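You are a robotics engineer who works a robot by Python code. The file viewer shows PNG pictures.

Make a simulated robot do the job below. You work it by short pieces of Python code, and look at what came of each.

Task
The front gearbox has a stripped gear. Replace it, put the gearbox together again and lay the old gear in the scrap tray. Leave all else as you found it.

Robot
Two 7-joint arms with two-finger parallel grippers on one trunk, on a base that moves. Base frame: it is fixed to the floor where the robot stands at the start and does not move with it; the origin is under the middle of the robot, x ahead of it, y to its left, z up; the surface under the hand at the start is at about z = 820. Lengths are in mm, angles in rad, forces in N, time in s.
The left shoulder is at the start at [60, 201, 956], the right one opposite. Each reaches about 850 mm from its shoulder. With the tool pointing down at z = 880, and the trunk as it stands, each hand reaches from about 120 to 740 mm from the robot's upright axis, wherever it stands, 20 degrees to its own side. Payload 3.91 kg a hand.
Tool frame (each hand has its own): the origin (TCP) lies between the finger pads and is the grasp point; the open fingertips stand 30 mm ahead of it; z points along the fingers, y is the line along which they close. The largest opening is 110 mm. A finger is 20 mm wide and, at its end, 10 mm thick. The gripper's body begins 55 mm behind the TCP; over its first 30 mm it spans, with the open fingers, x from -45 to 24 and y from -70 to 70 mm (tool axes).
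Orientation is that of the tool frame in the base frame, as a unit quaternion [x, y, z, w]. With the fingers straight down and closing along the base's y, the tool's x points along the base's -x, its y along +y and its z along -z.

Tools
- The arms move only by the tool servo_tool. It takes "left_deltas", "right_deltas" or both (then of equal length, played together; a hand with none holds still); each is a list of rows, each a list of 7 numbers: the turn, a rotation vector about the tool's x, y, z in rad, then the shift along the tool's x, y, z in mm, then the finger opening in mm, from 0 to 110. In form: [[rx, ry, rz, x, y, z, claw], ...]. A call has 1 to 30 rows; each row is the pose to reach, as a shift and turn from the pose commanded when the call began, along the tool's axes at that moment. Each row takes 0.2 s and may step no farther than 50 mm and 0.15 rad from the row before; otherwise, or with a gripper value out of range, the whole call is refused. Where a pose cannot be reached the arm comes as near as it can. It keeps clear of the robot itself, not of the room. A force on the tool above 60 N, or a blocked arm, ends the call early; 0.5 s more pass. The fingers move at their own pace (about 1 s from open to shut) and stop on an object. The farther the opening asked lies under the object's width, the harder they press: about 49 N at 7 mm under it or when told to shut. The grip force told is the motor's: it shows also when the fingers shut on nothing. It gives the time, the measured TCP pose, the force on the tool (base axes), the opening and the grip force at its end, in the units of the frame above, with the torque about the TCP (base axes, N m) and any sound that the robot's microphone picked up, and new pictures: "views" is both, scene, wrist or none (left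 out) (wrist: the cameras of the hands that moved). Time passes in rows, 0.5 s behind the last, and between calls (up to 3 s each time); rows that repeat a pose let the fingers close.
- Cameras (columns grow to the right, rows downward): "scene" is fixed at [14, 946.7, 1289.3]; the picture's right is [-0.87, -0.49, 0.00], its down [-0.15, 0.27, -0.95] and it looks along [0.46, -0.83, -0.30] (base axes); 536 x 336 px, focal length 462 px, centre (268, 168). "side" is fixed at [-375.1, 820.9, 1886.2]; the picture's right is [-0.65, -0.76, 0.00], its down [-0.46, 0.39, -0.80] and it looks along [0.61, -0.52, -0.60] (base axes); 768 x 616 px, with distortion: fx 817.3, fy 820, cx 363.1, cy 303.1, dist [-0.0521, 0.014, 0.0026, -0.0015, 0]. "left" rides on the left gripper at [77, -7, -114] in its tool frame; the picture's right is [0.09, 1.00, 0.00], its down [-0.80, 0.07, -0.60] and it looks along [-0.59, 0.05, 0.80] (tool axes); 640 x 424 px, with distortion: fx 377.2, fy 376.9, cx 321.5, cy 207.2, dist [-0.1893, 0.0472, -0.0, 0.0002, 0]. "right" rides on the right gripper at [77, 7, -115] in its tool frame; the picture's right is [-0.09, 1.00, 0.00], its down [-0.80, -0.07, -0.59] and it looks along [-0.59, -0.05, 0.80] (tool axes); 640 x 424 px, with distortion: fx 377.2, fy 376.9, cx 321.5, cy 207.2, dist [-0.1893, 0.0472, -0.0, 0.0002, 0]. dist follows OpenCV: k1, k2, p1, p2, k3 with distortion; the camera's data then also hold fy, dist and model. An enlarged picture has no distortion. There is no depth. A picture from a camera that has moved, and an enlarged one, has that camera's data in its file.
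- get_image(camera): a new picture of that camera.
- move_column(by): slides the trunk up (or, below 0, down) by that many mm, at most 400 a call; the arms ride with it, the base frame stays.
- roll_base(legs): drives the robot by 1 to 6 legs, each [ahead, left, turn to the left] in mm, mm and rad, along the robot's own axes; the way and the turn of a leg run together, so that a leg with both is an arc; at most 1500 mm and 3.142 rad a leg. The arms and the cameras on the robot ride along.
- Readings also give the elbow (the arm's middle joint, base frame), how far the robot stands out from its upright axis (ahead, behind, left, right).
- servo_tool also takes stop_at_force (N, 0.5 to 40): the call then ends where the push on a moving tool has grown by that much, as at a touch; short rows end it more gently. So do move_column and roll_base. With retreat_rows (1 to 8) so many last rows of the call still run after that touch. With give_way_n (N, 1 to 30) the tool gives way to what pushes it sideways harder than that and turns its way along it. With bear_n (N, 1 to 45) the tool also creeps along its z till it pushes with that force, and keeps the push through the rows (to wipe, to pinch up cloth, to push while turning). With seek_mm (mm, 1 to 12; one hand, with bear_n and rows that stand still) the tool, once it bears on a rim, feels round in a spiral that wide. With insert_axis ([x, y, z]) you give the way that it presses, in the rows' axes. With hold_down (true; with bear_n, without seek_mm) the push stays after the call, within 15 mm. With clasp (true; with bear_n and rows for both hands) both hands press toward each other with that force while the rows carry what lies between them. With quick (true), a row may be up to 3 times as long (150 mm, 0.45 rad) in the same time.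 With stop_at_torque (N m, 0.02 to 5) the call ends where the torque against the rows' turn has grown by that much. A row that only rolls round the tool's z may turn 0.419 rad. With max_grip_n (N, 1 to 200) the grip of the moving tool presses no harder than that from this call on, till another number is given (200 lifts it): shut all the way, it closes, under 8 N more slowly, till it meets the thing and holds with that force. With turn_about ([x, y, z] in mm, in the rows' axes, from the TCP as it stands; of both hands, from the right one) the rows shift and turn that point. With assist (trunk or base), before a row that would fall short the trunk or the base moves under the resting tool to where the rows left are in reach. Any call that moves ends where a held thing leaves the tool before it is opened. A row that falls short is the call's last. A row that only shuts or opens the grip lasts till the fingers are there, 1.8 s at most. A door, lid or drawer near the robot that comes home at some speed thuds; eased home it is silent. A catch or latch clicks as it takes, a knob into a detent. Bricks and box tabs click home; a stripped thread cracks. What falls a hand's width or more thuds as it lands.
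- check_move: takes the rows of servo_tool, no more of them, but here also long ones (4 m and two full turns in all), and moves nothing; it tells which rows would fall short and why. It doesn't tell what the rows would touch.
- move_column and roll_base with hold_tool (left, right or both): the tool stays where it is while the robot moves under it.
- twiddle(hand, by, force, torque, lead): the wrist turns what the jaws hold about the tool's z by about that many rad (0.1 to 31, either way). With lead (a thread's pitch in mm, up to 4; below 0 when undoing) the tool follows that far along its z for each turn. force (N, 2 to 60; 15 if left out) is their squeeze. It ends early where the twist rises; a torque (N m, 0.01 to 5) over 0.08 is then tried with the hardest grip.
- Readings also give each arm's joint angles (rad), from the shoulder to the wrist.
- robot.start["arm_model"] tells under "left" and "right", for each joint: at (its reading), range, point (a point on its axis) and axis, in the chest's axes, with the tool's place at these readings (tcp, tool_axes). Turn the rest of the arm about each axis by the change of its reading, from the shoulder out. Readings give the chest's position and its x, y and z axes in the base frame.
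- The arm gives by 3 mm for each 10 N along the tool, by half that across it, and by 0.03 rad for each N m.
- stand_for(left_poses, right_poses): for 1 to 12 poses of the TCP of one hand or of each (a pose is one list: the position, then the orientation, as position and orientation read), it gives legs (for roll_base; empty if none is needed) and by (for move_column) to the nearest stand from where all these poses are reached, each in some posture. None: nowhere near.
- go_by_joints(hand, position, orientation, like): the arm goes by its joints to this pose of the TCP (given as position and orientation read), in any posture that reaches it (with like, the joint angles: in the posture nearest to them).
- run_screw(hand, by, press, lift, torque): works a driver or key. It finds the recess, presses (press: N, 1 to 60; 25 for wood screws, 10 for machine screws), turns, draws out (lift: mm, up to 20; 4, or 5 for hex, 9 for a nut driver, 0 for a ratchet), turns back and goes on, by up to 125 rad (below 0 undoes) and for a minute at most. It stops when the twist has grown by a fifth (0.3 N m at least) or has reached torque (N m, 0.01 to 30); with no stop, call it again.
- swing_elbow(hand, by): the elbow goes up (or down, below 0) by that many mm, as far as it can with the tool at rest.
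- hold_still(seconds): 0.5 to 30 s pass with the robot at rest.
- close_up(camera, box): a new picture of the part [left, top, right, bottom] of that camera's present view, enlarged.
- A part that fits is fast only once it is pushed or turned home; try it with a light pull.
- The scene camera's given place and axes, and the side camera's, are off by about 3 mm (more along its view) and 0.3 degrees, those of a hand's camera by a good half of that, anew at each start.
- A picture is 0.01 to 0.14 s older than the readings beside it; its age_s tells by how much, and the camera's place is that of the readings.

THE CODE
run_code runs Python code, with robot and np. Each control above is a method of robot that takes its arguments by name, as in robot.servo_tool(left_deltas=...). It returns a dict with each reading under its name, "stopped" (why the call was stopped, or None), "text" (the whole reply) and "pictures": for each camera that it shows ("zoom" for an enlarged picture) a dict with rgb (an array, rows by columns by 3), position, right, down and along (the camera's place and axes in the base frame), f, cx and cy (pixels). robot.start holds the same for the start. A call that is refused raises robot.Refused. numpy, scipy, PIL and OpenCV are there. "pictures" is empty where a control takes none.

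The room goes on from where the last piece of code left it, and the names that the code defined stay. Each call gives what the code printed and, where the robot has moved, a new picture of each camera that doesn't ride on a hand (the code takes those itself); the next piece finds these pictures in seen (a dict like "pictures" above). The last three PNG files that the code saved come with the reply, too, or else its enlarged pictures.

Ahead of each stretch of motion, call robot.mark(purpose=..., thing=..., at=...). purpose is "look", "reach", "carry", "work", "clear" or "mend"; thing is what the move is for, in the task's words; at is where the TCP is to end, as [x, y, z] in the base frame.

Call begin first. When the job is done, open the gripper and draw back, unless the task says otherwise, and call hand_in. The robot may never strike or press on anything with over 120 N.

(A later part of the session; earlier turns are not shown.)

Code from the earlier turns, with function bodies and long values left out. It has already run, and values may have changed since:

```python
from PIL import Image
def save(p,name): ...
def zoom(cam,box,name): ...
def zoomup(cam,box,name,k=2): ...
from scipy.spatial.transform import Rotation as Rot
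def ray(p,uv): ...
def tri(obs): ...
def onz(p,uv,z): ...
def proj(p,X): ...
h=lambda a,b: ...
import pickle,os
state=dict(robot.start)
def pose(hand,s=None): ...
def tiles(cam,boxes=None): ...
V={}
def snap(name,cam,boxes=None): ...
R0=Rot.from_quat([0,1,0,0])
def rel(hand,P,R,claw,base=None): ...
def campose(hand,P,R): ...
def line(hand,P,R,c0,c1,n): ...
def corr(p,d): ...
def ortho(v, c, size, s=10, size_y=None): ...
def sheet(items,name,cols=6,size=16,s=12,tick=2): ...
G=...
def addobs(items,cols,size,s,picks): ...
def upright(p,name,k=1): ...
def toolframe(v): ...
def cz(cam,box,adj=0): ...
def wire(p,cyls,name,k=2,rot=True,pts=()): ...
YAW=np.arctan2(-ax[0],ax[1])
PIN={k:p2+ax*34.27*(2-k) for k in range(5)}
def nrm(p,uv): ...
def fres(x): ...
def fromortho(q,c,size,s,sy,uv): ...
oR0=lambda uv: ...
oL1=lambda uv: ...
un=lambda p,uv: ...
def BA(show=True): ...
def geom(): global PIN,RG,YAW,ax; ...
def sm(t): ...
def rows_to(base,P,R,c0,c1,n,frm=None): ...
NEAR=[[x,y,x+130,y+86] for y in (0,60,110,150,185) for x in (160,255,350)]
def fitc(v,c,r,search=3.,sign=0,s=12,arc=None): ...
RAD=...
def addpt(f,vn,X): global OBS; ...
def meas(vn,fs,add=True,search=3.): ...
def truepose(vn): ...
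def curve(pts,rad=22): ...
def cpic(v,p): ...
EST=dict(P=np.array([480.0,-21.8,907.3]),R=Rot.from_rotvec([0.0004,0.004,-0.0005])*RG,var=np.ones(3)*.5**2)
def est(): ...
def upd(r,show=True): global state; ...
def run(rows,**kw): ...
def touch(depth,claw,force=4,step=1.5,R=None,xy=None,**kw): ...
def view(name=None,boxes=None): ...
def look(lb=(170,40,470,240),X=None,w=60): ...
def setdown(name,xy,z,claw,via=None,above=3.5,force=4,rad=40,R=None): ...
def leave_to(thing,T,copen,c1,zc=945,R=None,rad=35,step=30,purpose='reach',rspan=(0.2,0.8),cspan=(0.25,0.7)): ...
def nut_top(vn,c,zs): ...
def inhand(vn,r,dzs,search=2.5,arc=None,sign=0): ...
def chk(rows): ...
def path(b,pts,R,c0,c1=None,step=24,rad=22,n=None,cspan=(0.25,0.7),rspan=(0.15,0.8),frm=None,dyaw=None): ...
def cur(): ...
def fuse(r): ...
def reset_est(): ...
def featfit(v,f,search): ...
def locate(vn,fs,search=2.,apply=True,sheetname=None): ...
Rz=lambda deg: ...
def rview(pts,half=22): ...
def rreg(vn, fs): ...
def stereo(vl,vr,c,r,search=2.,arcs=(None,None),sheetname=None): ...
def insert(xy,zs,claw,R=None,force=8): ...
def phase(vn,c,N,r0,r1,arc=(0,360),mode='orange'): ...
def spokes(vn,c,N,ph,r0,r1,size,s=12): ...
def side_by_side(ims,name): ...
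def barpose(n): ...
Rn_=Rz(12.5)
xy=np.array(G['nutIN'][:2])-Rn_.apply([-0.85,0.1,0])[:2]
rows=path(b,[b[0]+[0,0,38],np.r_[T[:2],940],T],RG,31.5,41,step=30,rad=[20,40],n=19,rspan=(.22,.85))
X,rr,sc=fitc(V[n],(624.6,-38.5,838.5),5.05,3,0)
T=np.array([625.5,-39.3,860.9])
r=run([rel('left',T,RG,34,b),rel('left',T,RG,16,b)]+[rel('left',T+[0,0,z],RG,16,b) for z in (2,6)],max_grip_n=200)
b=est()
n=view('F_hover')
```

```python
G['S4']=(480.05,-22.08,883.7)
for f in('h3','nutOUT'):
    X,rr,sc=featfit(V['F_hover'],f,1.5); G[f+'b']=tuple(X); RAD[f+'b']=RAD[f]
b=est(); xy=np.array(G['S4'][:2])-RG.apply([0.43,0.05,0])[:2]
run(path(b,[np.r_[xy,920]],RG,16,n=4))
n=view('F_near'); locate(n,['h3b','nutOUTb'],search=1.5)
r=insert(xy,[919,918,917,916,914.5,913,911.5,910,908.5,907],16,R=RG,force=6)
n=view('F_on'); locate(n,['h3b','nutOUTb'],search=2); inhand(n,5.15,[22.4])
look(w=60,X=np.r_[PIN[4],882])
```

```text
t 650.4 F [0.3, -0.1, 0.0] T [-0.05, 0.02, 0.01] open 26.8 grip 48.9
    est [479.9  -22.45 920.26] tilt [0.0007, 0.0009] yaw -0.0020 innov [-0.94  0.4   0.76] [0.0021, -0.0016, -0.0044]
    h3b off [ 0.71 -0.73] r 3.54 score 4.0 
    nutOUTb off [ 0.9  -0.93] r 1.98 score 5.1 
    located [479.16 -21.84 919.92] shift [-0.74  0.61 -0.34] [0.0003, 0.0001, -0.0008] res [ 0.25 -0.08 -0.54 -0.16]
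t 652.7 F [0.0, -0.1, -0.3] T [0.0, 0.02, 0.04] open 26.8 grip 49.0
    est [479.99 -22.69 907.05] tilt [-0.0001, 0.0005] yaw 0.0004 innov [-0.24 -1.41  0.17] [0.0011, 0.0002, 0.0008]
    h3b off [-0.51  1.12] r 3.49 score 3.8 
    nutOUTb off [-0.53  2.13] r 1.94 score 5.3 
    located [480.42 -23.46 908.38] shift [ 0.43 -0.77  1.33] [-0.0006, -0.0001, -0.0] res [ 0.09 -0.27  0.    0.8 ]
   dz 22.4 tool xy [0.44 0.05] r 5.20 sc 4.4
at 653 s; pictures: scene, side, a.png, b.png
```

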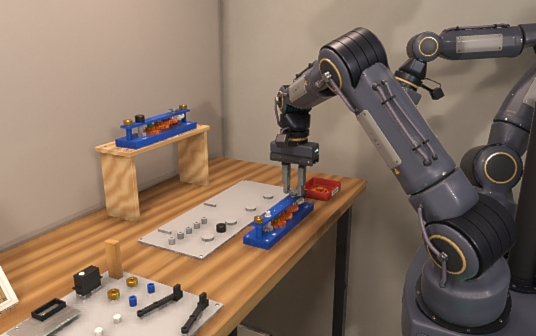

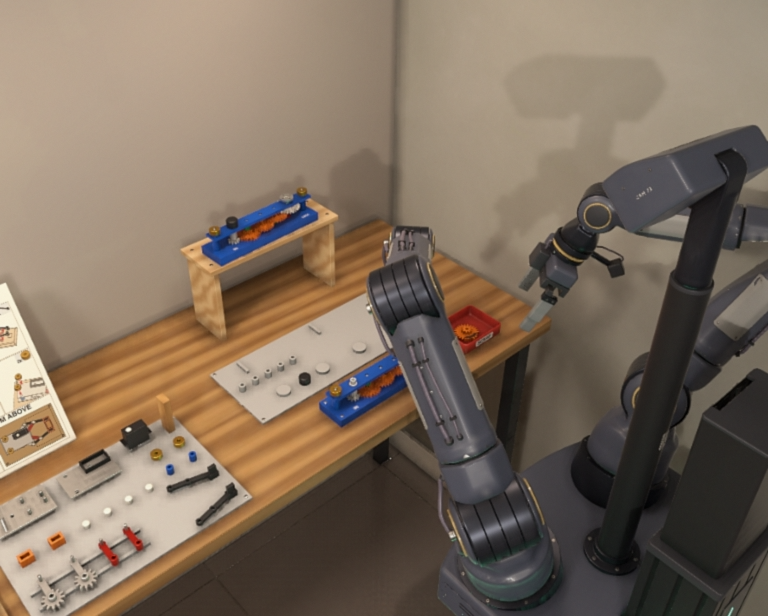

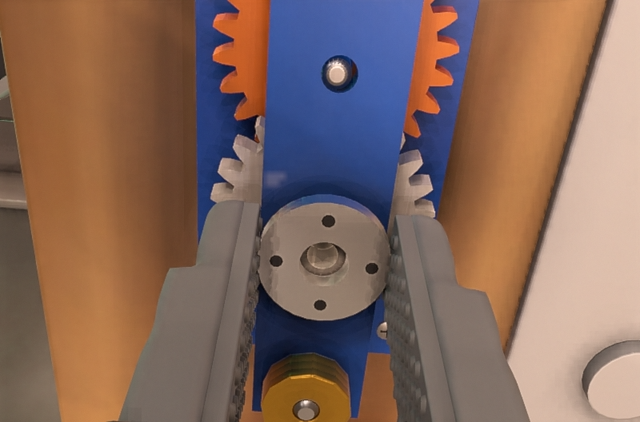

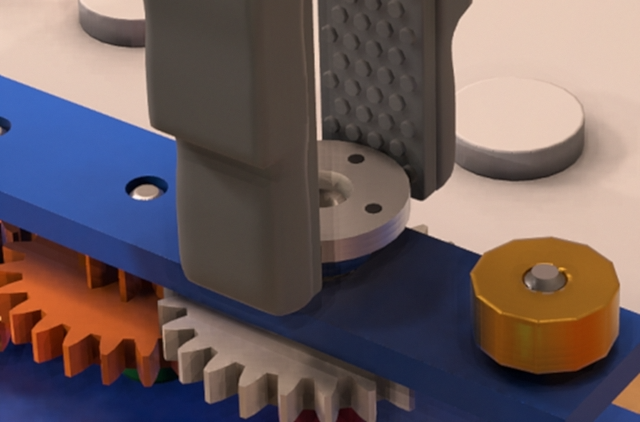

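```python
robot.mark(purpose='work',thing='output flange (press it home)',at=np.r_[PIN[4],907.8].tolist())
b=est(); xy=b[0][:2]+np.array([-0.2,0.5])
r=run([rel('left',np.r_[xy,b[0][2]-d],b[1],16,b) for d in (1.5,3,4.5,6,7.5,9)],stop_at_force=20); print(r['text'][-120:])
n=view('F_pr'); EST['var'][:]=1; locate(n,['h3b','nutOUTb'],search=2.5); inhand(n,5.15,[22.4])
look(w=60,X=np.r_[PIN[4],882])
```

```text
t 654.2 F [-0.8, 0.7, 19.0] T [0.04, 0.08, -0.02] open 26.8 grip 49.6
    {'heard': 'snap'}
    est [480.2  -23.03 901.41] tilt [0.0027, -0.0009] yaw 0.0002 innov [-0.23 -0.67  7.84] [-0.0017, -0.006, -0.0003]
t position: [1.3, -0.5, 959.3]
chest axes: [[1.0, 0.0, -0.0002], [0.0, 1.0, 0.0006], [0.0002, -0.0006, 1.0]]
heard: snap
    h3b off [0.08 1.67] r 3.39 score 3.9 
    nutOUTb off [0.34 3.54] r 0.00 score 4.0 REJECTED
    located [480.1  -24.55 901.84] shift [-0.1  -1.52  0.43] [-0.0001, 0.0, 0.0] res [-0.03  0.18]
   dz 22.4 tool xy [0.43 0.07] r 5.21 sc 3.8
at 654 s; pictures: scene, side, a.png, b.png
```

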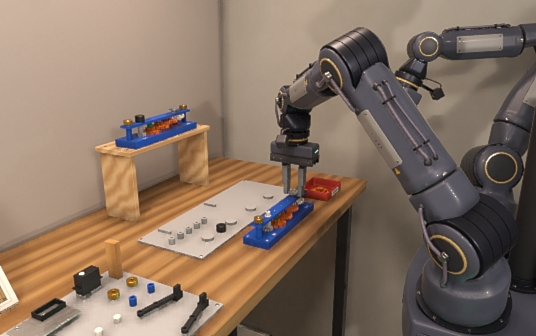

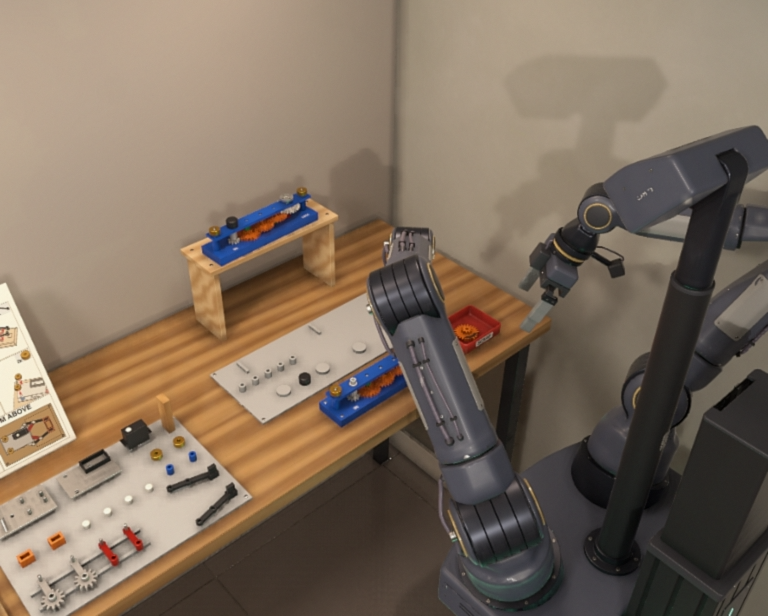

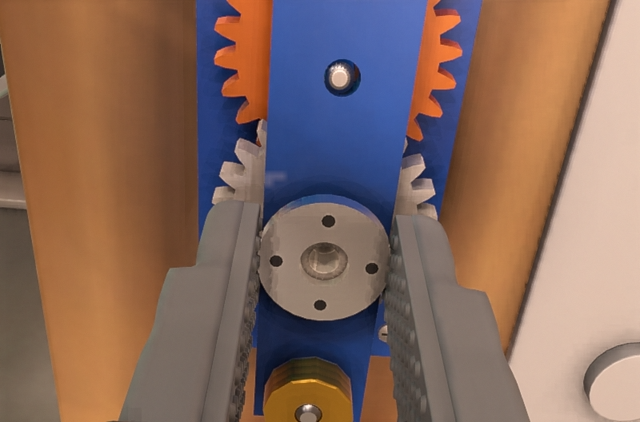

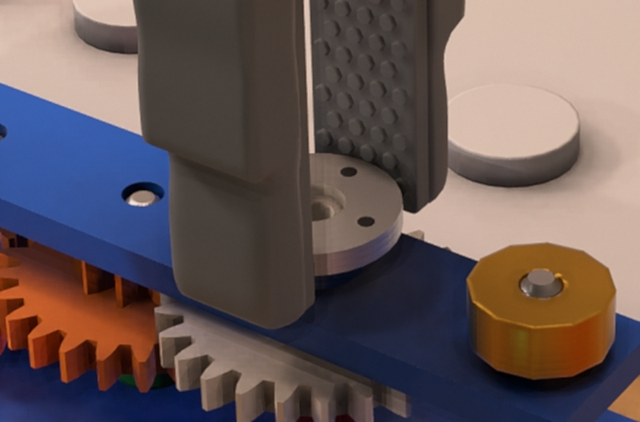

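```python
EST['P']=np.array([480.22,-22.96,899.4]); EST['R']=Rot.from_rotvec([0.0003,0,0.0004])*RG; EST['var']=np.ones(3)*.6**2
b=est(); P1=b[0]+[0,0,7.6]; T=np.array([580.4,149.6,860.6])
robot.mark(purpose='reach',thing='input knob',at=T.tolist())
rows=[rel('left',b[0]+[0,0,5],b[1],16,b),rel('left',P1,b[1],16,b),rel('left',P1,b[1],16,b),rel('left',P1,b[1],38,b)]+path(b,[P1+[0,0,36],np.r_[T[:2],940],T],RG,38,37,step=32,rad=[20,40],frm=(P1,b[1]))
run(rows)
n=view('Kb')
def knobfit(vn,c):
    return [fitc(V[vn],c,11.85,3,0,arc=(180,360)),fitc(V[vn],np.array(c)+[0,0,1.5],10.3,3,0)]
for q_ in knobfit(n,(580.4,149.6,840.5)): print(q_)
print('on the shaft at the start'); V['L2']['tp']=truepose('L2')
for q_ in knobfit('L2',np.r_[PIN[0],887.8]): print(q_)
side_by_side([Image.fromarray(ortho(V[n],(580.4,149.6,840.5),36,14)),Image.fromarray(ortho(V['L2'],np.r_[PIN[0],887.8],36,14))],'c.png')
look(w=70,X=np.r_[PIN[4]-np.array([0,10]),875])
```

```text
t 659.0 F [0.1, 0.2, -0.2] T [0.0, -0.03, -0.01] open 37.5 grip 0.1
    est [580.35 150.19 860.11] tilt [0.0, 0.0002] yaw -0.0004 innov [-0.08  0.99 -0.82] [0.0004, -0.0001, -0.001]
(array([579.84, 149.68, 840.5 ]), np.float64(11.830375237296005), np.float64(3.505475685224667))
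(array([580.19, 148.89, 842.  ]), np.float64(10.347106578030651), np.float64(2.4597612331195764))
on the shaft at the start
(array([477.28, 114.51, 887.8 ]), np.float64(11.92484338938238), np.float64(4.2995836680371315))
(array([476.66, 113.89, 889.3 ]), np.float64(10.294187277797676), np.float64(2.7485720517109264))
at 659 s; pictures: scene, side, c.png, a.png, b.png
```

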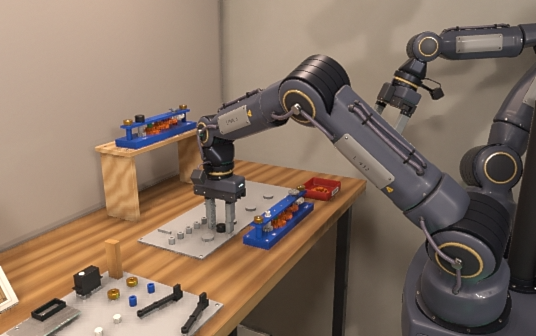

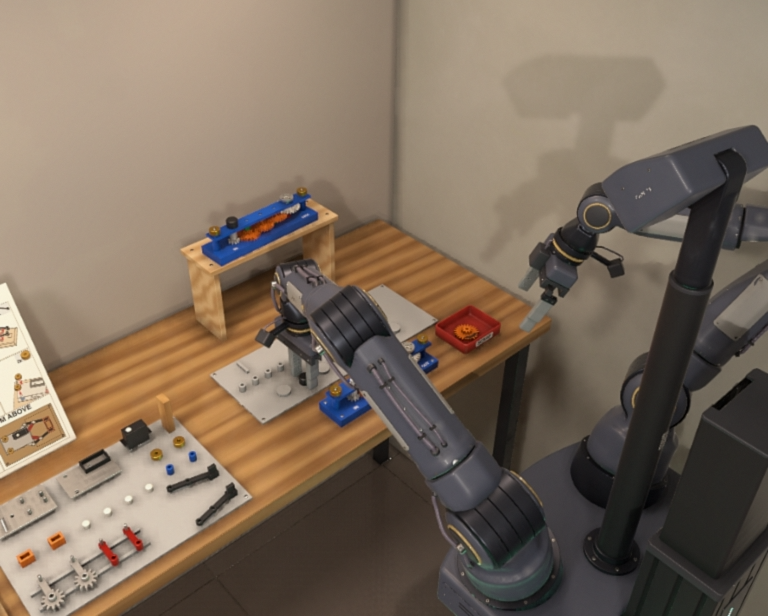

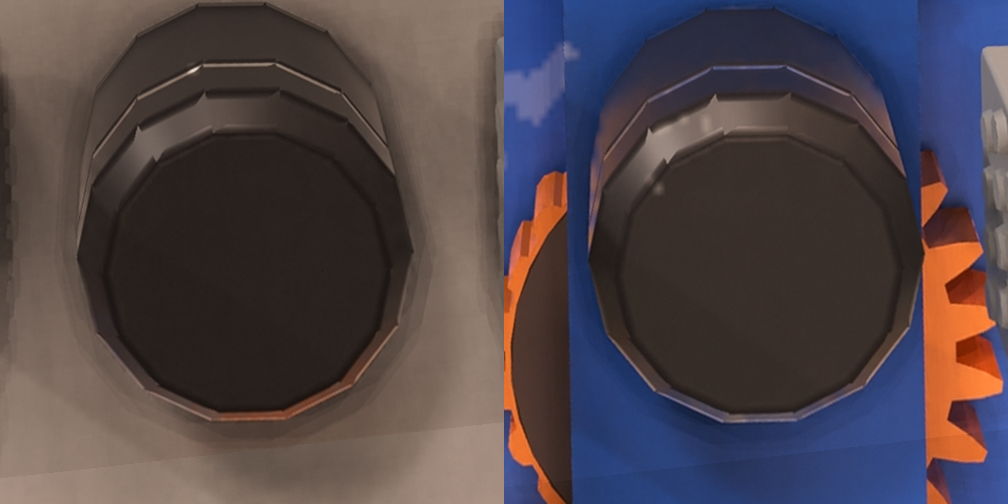

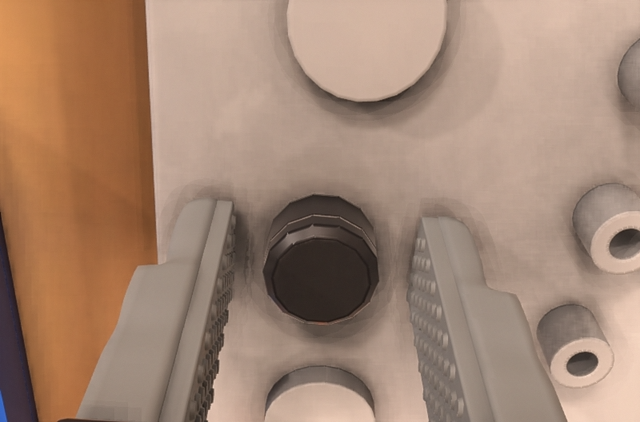

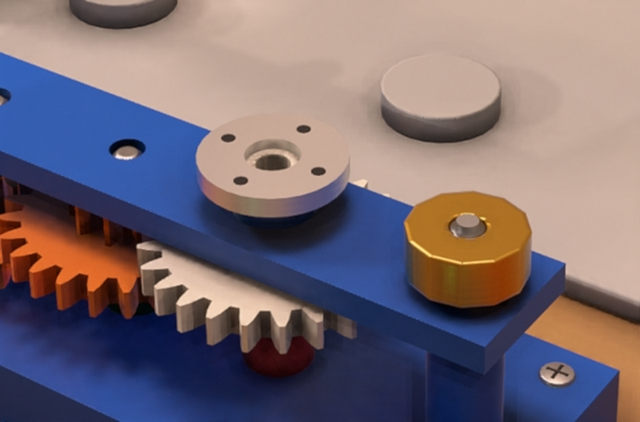

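```python
b=est(); T=np.array([579.85,150.1,860.3])
robot.mark(purpose='carry',thing='input knob (onto the input shaft)',at=np.r_[PIN[0],907.3].tolist())
r=run([rel('left',T,RG,31,b),rel('left',T,RG,12,b)]+[rel('left',T+[0,0,z],RG,12,b) for z in (2,6)])
assert 21<r['left_opening']<25
b=est()
run(path(b,[b[0]+[0,0,79],np.r_[PIN[0],945]],RG,12,rad=45,step=26))
n=view('K_hover')
locate(n,['nutIN','scrIN','scrIN2','S0'],search=2.5,sheetname='c.png'); t=inhand(n,11.87,[19.1],arc=(180,360))
print('shaft',fitc(V[n],G['S0'],3.25,2,0),fitc(V[n],G['S0'],4.9,2,0,arc=(-30,210)),G['S0'])
look(w=90,X=np.r_[PIN[0],895])
```

```text
t 660.6 F [-0.3, 0.3, 0.2] T [0.0, 0.02, 0.0] open 23.2 grip 49.1
    est [580.22 150.02 866.46] tilt [-0.0008, 0.0002] yaw -0.0005 innov [ 0.95 -0.2   0.42] [0.0004, 0.0018, -0.0011]
t 663.3 F [-0.8, -0.1, -0.2] T [0.02, 0.02, 0.01] open 23.2 grip 48.7
    est [476.78 115.06 944.34] tilt [-0.001, -0.0] yaw -0.0006 innov [-1.06  0.53 -1.55] [-0.0001, 0.0021, -0.0014]
    nutIN off [ 0.5  -0.75] r 1.99 score 7.6 
    scrIN off [ 0.45 -0.82] r 3.16 score 4.2 
    scrIN2 off [ 0.49 -0.77] r 3.16 score 4.0 
    S0 off [ 0.57 -0.82] r 3.25 score 4.8 
    located [476.27 115.75 944.15] shift [-0.5   0.69 -0.18] [0.0006, -0.0, -0.0003] res [-0.04  0.06  0.17 -0.19  0.11 -0.03 -0.36 -0.1 ]
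   dz 19.1 tool xy [-0.59  0.19] r 11.82 sc 4.2
shaft (array([477.29, 114.83, 883.7 ]), np.float64(3.239676305103606), np.float64(4.763719064448361)) (array([477.24, 115.03, 883.7 ]), np.float64(5.019569266755013), np.float64(4.160270748556201)) (np.float64(477.23019925987865), np.float64(114.83091164081216), np.float64(883.7))
at 663 s; pictures: scene, side, c.png, a.png, b.png
```

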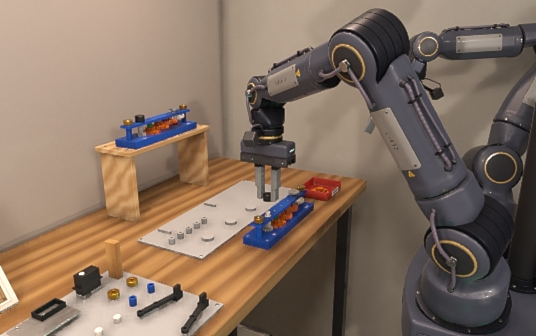

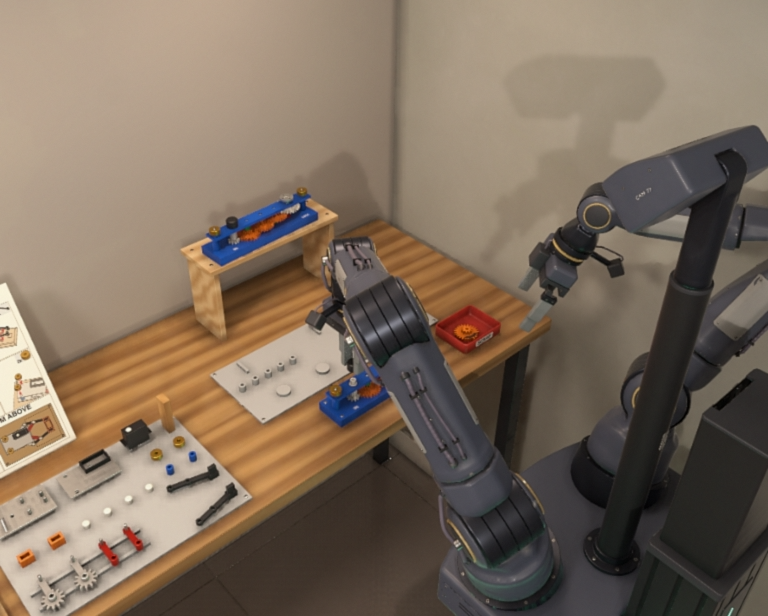

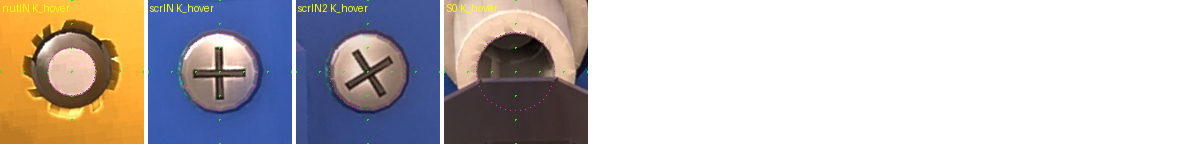

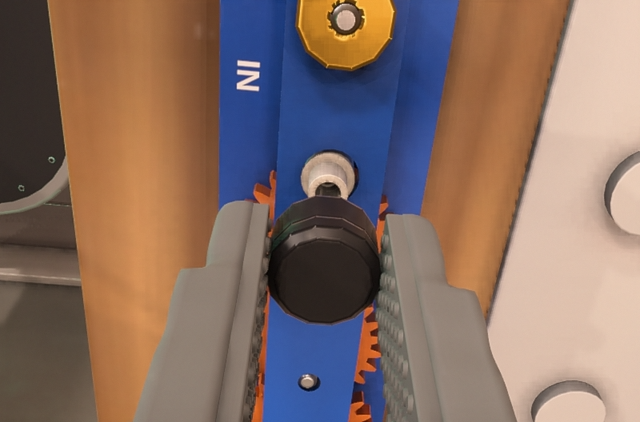

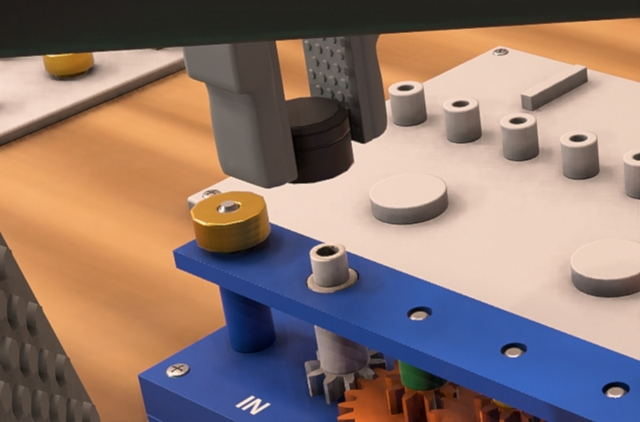

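```python
b=est(); xy=np.array([477.28,114.88])-RG.apply([-0.5,0.19,0])[:2]
run(path(b,[np.r_[xy,919.5]],RG,12,n=4))
n=view('K_near'); locate(n,['nutIN','scrIN','scrIN2'],search=1.8)
r=insert(xy,[918.3,917,916,915,913.5,912,910.5,909,907.5,906.3],12,R=RG,force=6)
cmd=est()
n=view('K_on'); locate(n,['nutIN','scrIN','scrIN2'],search=2.5); inhand(n,11.87,[19.1],arc=(180,360))
look(w=60,X=np.r_[PIN[0],878])
```

```text
t 664.4 F [0.4, -1.0, -0.6] T [-0.02, 0.01, 0.0] open 23.2 grip 48.2
    est [477.04 115.23 919.4 ] tilt [0.0002, -0.0025] yaw -0.0011 innov [-0.37 -1.1  -0.27] [-0.0057, -0.0005, -0.0025]
    nutIN off [-0.01  0.9 ] r 1.96 score 6.1 
    scrIN off [0.08 0.88] r 3.14 score 4.2 
    scrIN2 off [-0.29  0.93] r 3.15 score 4.2 
    located [477.03 114.48 920.01] shift [-0.01 -0.75  0.61] [-0.0004, -0.0006, -0.0003] res [-0.32 -0.13 -0.49  0.01  0.87  0.47]
t 666.7 F [-0.4, 1.2, 1.3] T [0.0, -0.02, 0.03] open 23.2 grip 48.9
    est [477.1  115.43 906.74] tilt [0.001, -0.003] yaw -0.0010 innov [0.24 0.53 1.06] [-0.0067, -0.0022, -0.0022]
    nutIN off [-0.19 -0.25] r 1.95 score 5.2 
    scrIN off [-0.11 -0.24] r 3.14 score 3.9 
    scrIN2 off [-0.43 -0.18] r 3.14 score 4.2 
    located [477.27 115.75 907.14] shift [0.17 0.32 0.41] [-0.0002, -0.0006, -0.0003] res [-0.19 -0.36 -0.53  0.    0.83  0.46]
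   dz 19.1 tool xy [-0.86  0.15] r 11.69 sc 3.8
at 667 s; pictures: scene, side, a.png, b.png
```

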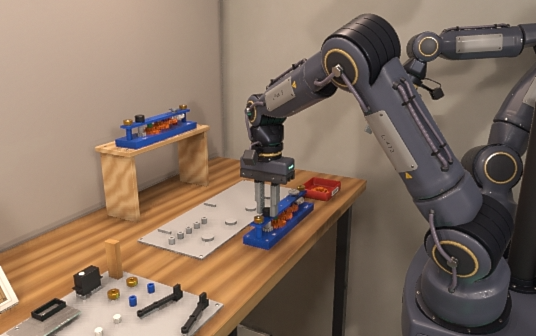

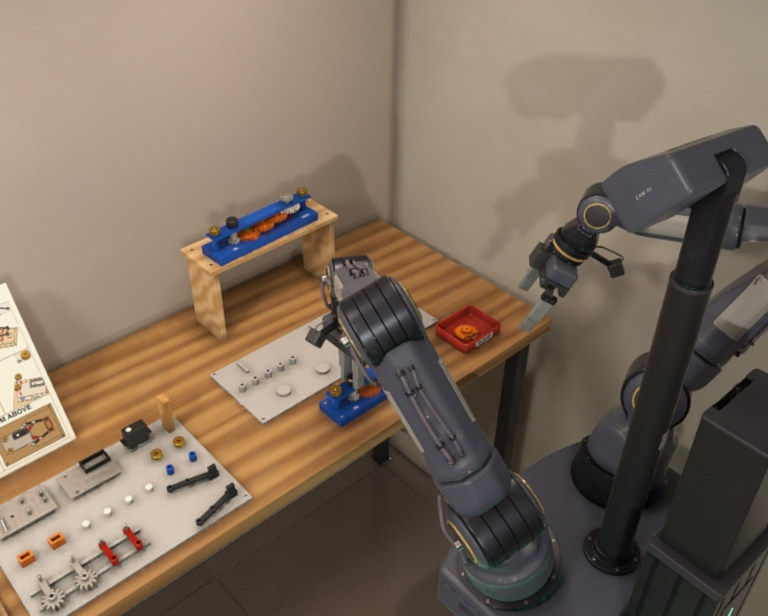

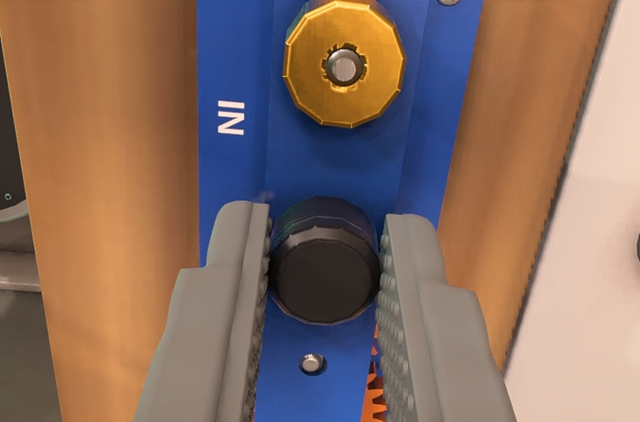

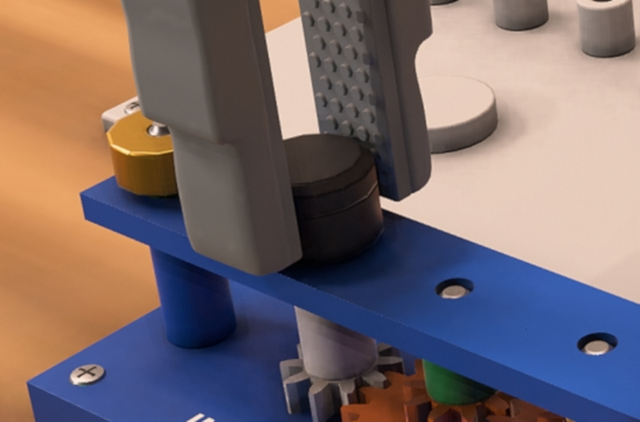

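```python
robot.mark(purpose='work',thing='input knob (press it home)',at=np.r_[PIN[0],906.8].tolist())
EST['P'][2]=906.7; b=est()
r=run([rel('left',b[0]-[0,0,d],b[1],12,b) for d in (1.5,3,4.5,6,7.2,8)],stop_at_force=22); print(r['text'][-120:])
PRESS=(b[0]-[0,0,8],b[1])
look(w=60,X=np.r_[PIN[0],878])
```

```text
t 668.0 F [-0.7, 0.8, 20.2] T [0.07, 0.06, 0.0] open 23.2 grip 49.3
    {'heard': 'snap'}
    est [477.29 115.71 901.96] tilt [0.004, -0.0027] yaw -0.0015 innov [ 0.24 -0.42  8.54] [0.0011, -0.0056, -0.0004]
on: [-0.3, -0.4, 959.9]
chest axes: [[1.0, 0.0001, -0.0001], [-0.0001, 1.0, 0.0004], [0.0001, -0.0004, 1.0]]
heard: snap
at 668 s; pictures: scene, side, a.png, b.png
```

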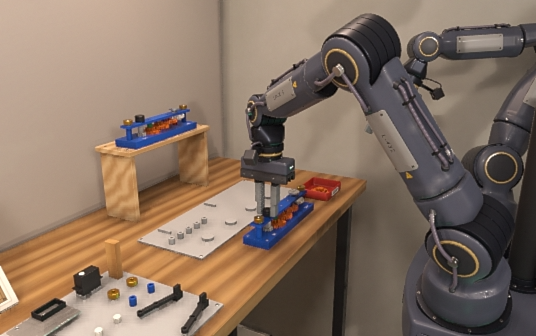

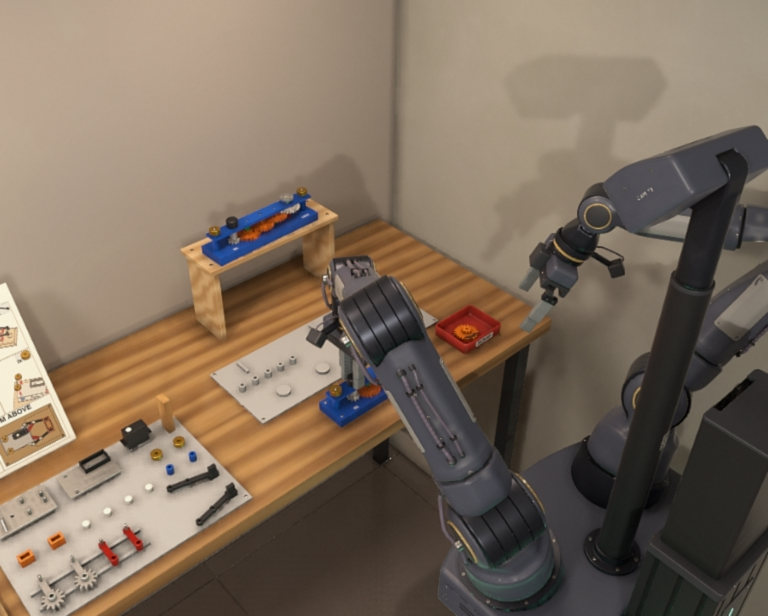

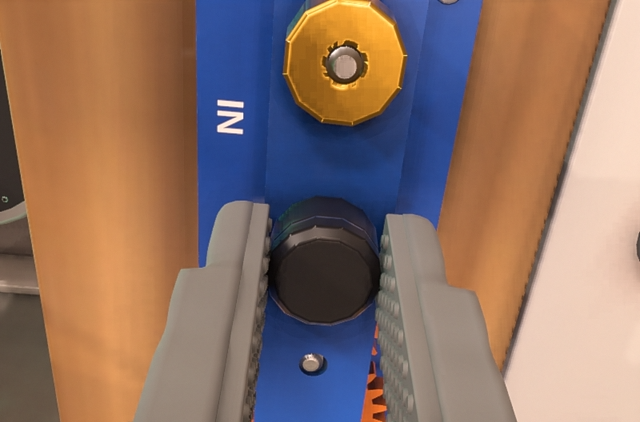

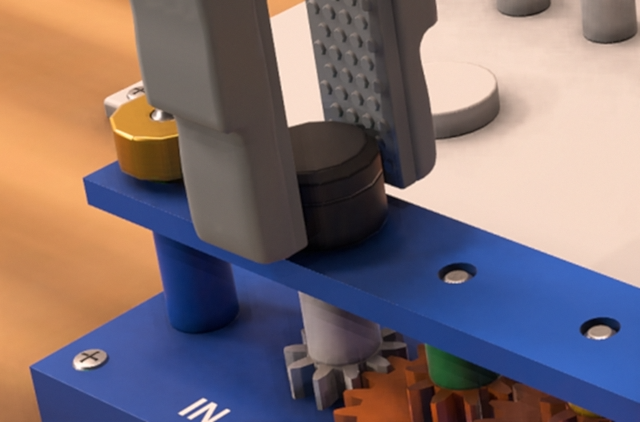

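```python
EST['P'],EST['R']=PRESS[0].copy(),PRESS[1]; EST['var']=np.ones(3)*.5**2
def rshot():
    v=rview([np.r_[PIN[4],875],np.r_[PIN[2],855],np.r_[PIN[3],860]]); rreg(v,['nutOUT']); return v
before=rshot()
b=est(); P1=np.r_[477.2,115.3,906.9]
robot.mark(purpose='work',thing='input knob (a trial turn of the gearbox)',at=P1.tolist())
rows=[rel('left',b[0]+[0,0,5],b[1],12,b),rel('left',P1,RG,12,b)]+[rel('left',P1,Rz(88*sm(i/10)),12,b) for i in range(1,11)]
rows=rows[:2]+[rel('left',P1,Rz(88*a),12,b) for a in np.cumsum([.4,.8]+[1]*10+[.8,.4])/12.4]
r=run(rows,stop_at_torque=0.25)
after=rshot()
side_by_side([Image.fromarray(ortho(V[v],np.r_[PIN[4],885.5],34,14)) for v in(before,after)],'a.png')
side_by_side([Image.fromarray(ortho(V[v],np.r_[PIN[3]-[18,0],859.7],30,6,130)) for v in(before,after)],'c.png')
for v in(before,after):
    hs=[fitc(V[v],np.r_[PIN[4]+10*np.array([np.cos(a+YAW),np.sin(a+YAW)]),885.5],1.3,1.8,-1)[0] for a in np.arange(4)*np.pi/2]
    d1,d2=hs[0]-hs[2],hs[1]-hs[3]; print('flange angle',np.degrees(np.arctan2(d1[1],d1[0])),np.degrees(np.arctan2(-d2[0],d2[1])))
upright(V[after]['tiles'][1],'b.png')
```

```text
R nutOUT [-0.03 -0.04] r 1.94 sc 4.3
t 671.8 F [-1.3, 0.4, 3.4] T [0.02, 0.07, -0.02] open 23.2 grip 49.3
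    est [477.36 114.81 907.22] tilt [-0.0025, 0.0007] yaw 1.5387 innov [ 0.4  -1.27  0.82] [0.0015, 0.0056, 0.0064]
    R nutOUT [-0.35 -0.09] r 1.95 sc 4.1
flange angle 1.1674218216579404 1.3340994254139207
flange angle 1.4411007161995246 1.4203111083697237
at 672 s; pictures: scene, side, a.png, c.png, b.png
```

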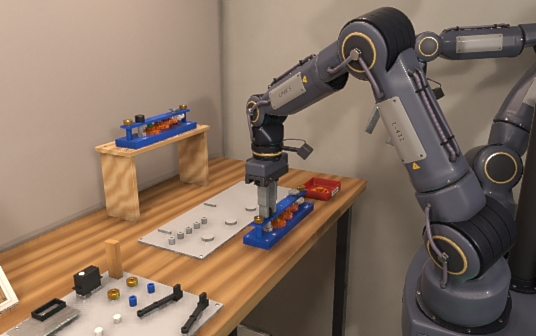

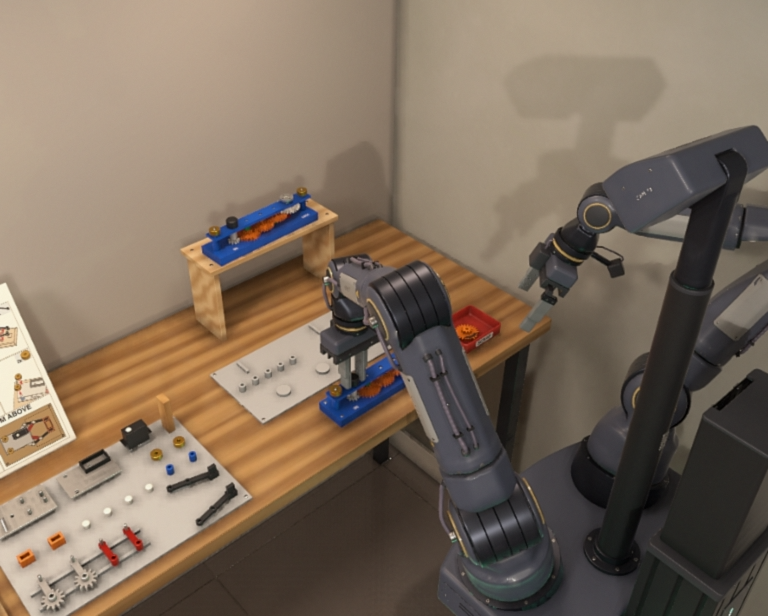

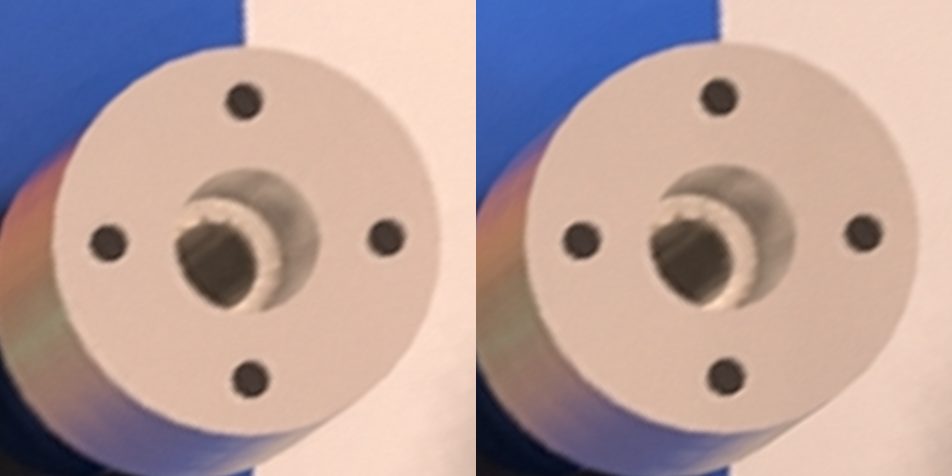

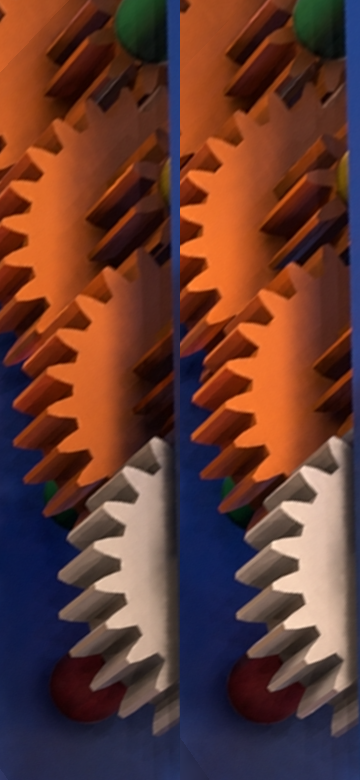

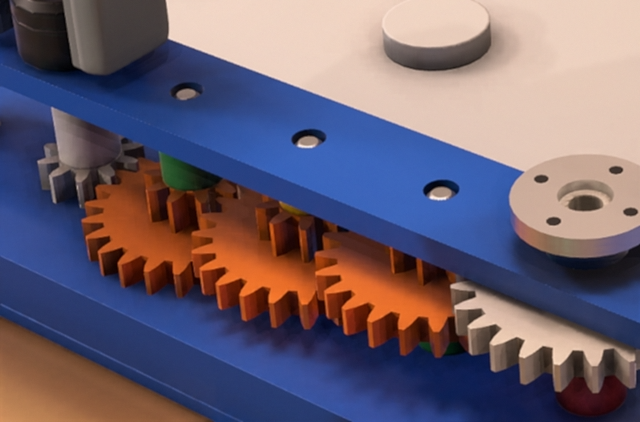

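```python
b=est(); P1=b[0]+[0,0,0.4]
robot.mark(purpose='work',thing='input knob (a trial turn of the gearbox)',at=P1.tolist())
r=run([rel('left',P1,Rz(88+88*a),12,b) for a in np.cumsum([.4,.8]+[1]*10+[.8,.4])/12.4],stop_at_torque=0.25)
after2=rshot()
for v in(after,after2):
    hs=[fitc(V[v],np.r_[PIN[4]+10*np.array([np.cos(a+YAW),np.sin(a+YAW)]),885.5],1.3,1.8,-1)[0] for a in np.arange(4)*np.pi/2]
    d1,d2=hs[0]-hs[2],hs[1]-hs[3]; print('flange angle',np.degrees(np.arctan2(d1[1],d1[0])),np.degrees(np.arctan2(-d2[0],d2[1])))
upright(V[after2]['tiles'][1],'b.png')
```

```text
t 674.9 F [-0.9, -1.5, 1.7] T [-0.07, 0.06, -0.03] open 23.2 grip 48.5
    est [477.52 114.71 907.65] tilt [-0.0011, 0.0007] yaw 3.0726 innov [ 0.56 -0.32  0.11] [0.0016, 0.0025, 0.0019]
    R nutOUT [ 0.04 -0.06] r 1.84 sc 1.9
flange angle 1.4411007161995246 1.4203111083697237
flange angle 4.727750053591593 -6.365398366850996
at 675 s; pictures: scene, side, b.png
```

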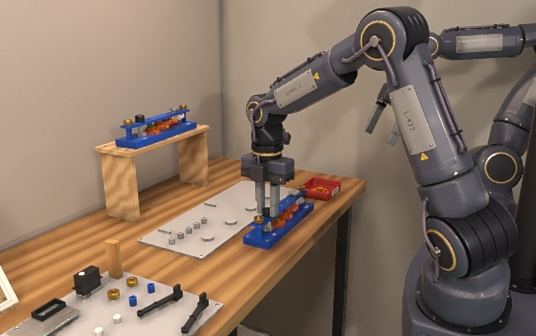

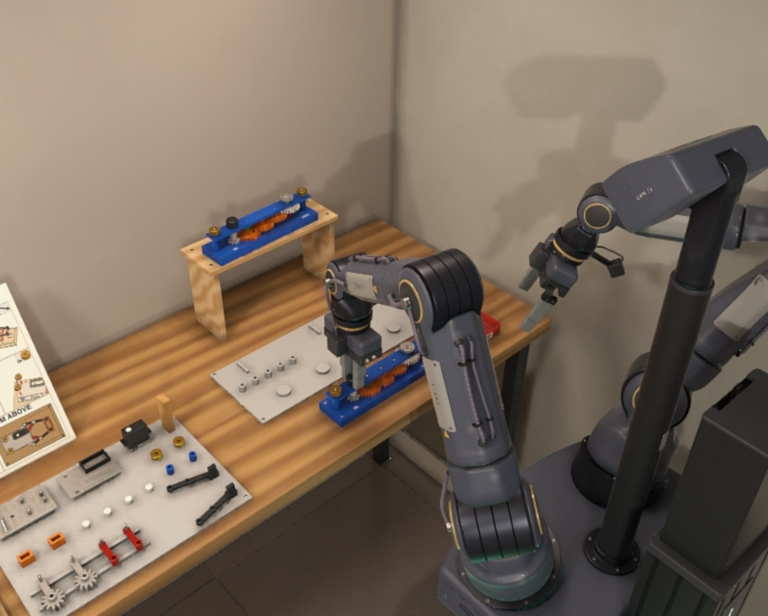

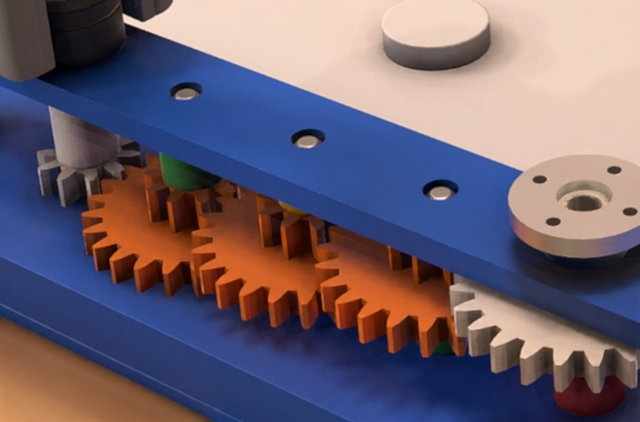

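```python
for v in(before,after,after2):
    if v==after2: V[v]['adj']=V[after]['adj'].copy()
    c,rr,sc=fitc(V[v],np.r_[PIN[4],885.5],13.9,5,0,arc=(-40,130))
    hs=[fitc(V[v],c+np.r_[10*np.array([np.cos(a+YAW),np.sin(a+YAW)]),0],1.3,1.5,-1)[0] for a in np.arange(4)*np.pi/2]
    d1,d2=hs[0]-hs[2],hs[1]-hs[3]; print(c,'flange angle',np.degrees(np.arctan2(d1[1],d1[0])),np.degrees(np.arctan2(-d2[0],d2[1])))
side_by_side([Image.fromarray(ortho(V[v],np.r_[PIN[4],885.5],36,12)) for v in(before,after,after2)],'a.png')
side_by_side([Image.fromarray(V[v]['tiles'][0]['rgb']).rotate(180) for v in(after,after2)],'b.png')
```

```text
[480.57 -22.28 885.5 ] flange angle 1.1472759836796946 1.330224245523284
[480.61 -21.98 885.5 ] flange angle 1.4452906451968237 1.4163127474852453
[480.43 -22.21 885.5 ] flange angle 2.3789783857831206 2.340395015294431
at 675 s; pictures: a.png, b.png
```

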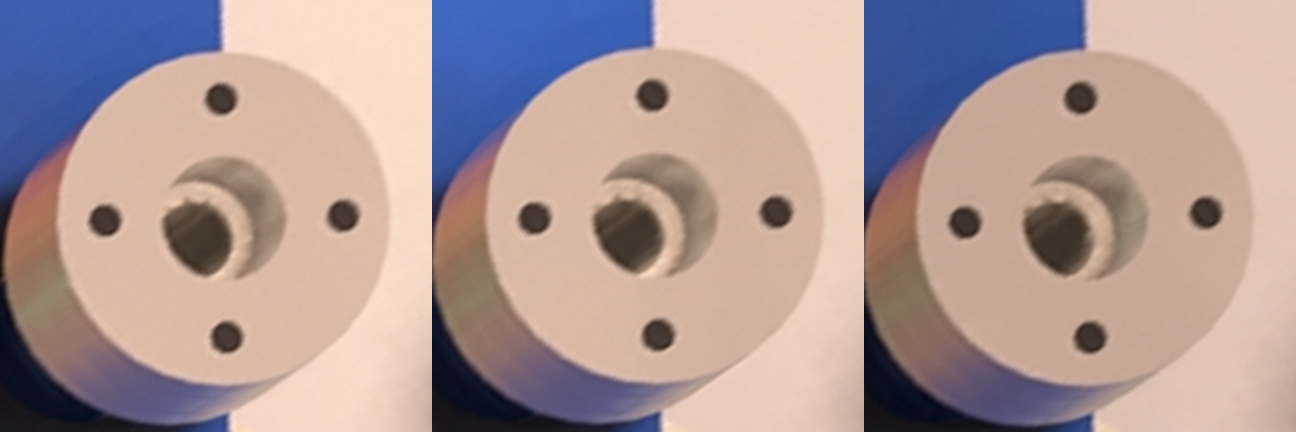

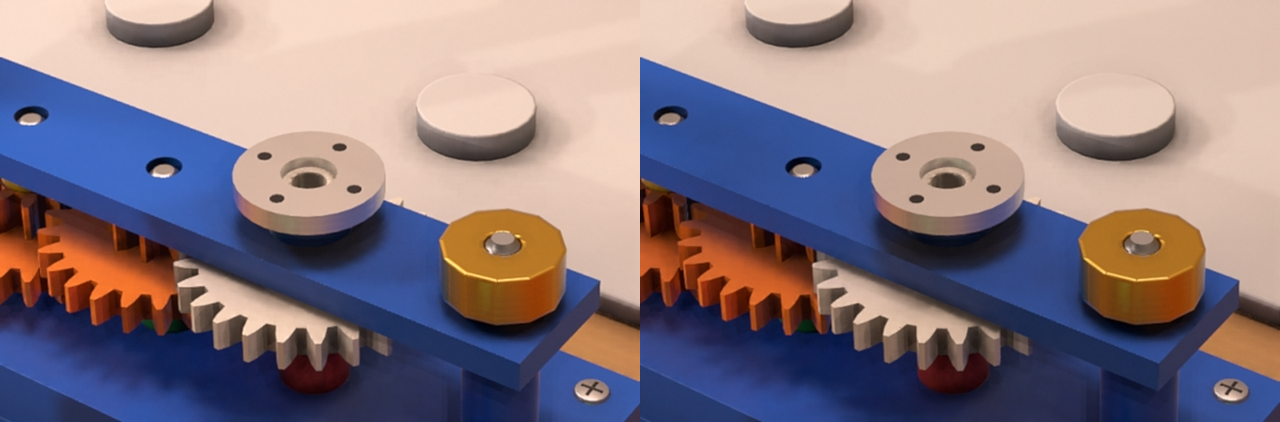

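```python
b=est(); T=np.array([390,218,1020.])
robot.mark(purpose='clear',thing='front gearbox',at=T.tolist())
rows=[rel('left',b[0],b[1],38,b)]+path(b,[b[0]+[0,0,60],T],R0,38,90,n=19,rad=35,rspan=(.3,1),cspan=(.35,1))
chk(rows); run(rows)
zoomup('scene',[236,184,324,250],'a.png')
p=robot.close_up(camera='right',box=[250,105,450,237])['pictures']['zoom']; upright(p,'b.png',2)
zoomup('side',[300,290,520,440],'c.png',k=1)
```

```text
max step 15.547488037078205 0.14307361936082022 20
every row is in reach
t 679.7 F [0.1, -0.4, 0.2] T [-0.01, 0.01, 0.01] open 92.5 grip 0.0
    est [ 389.88  217.69 1019.31] tilt [0.0015, 0.0001] yaw 1.5496 innov [-0.26 -0.68 -1.53] [0.0003, -0.0034, -0.0016]
5.09 times; it has an f, cx and cy of its own
3.48 times; it has an f, cx and cy of its own
at 680 s; pictures: scene, side, a.png, b.png, c.png
```

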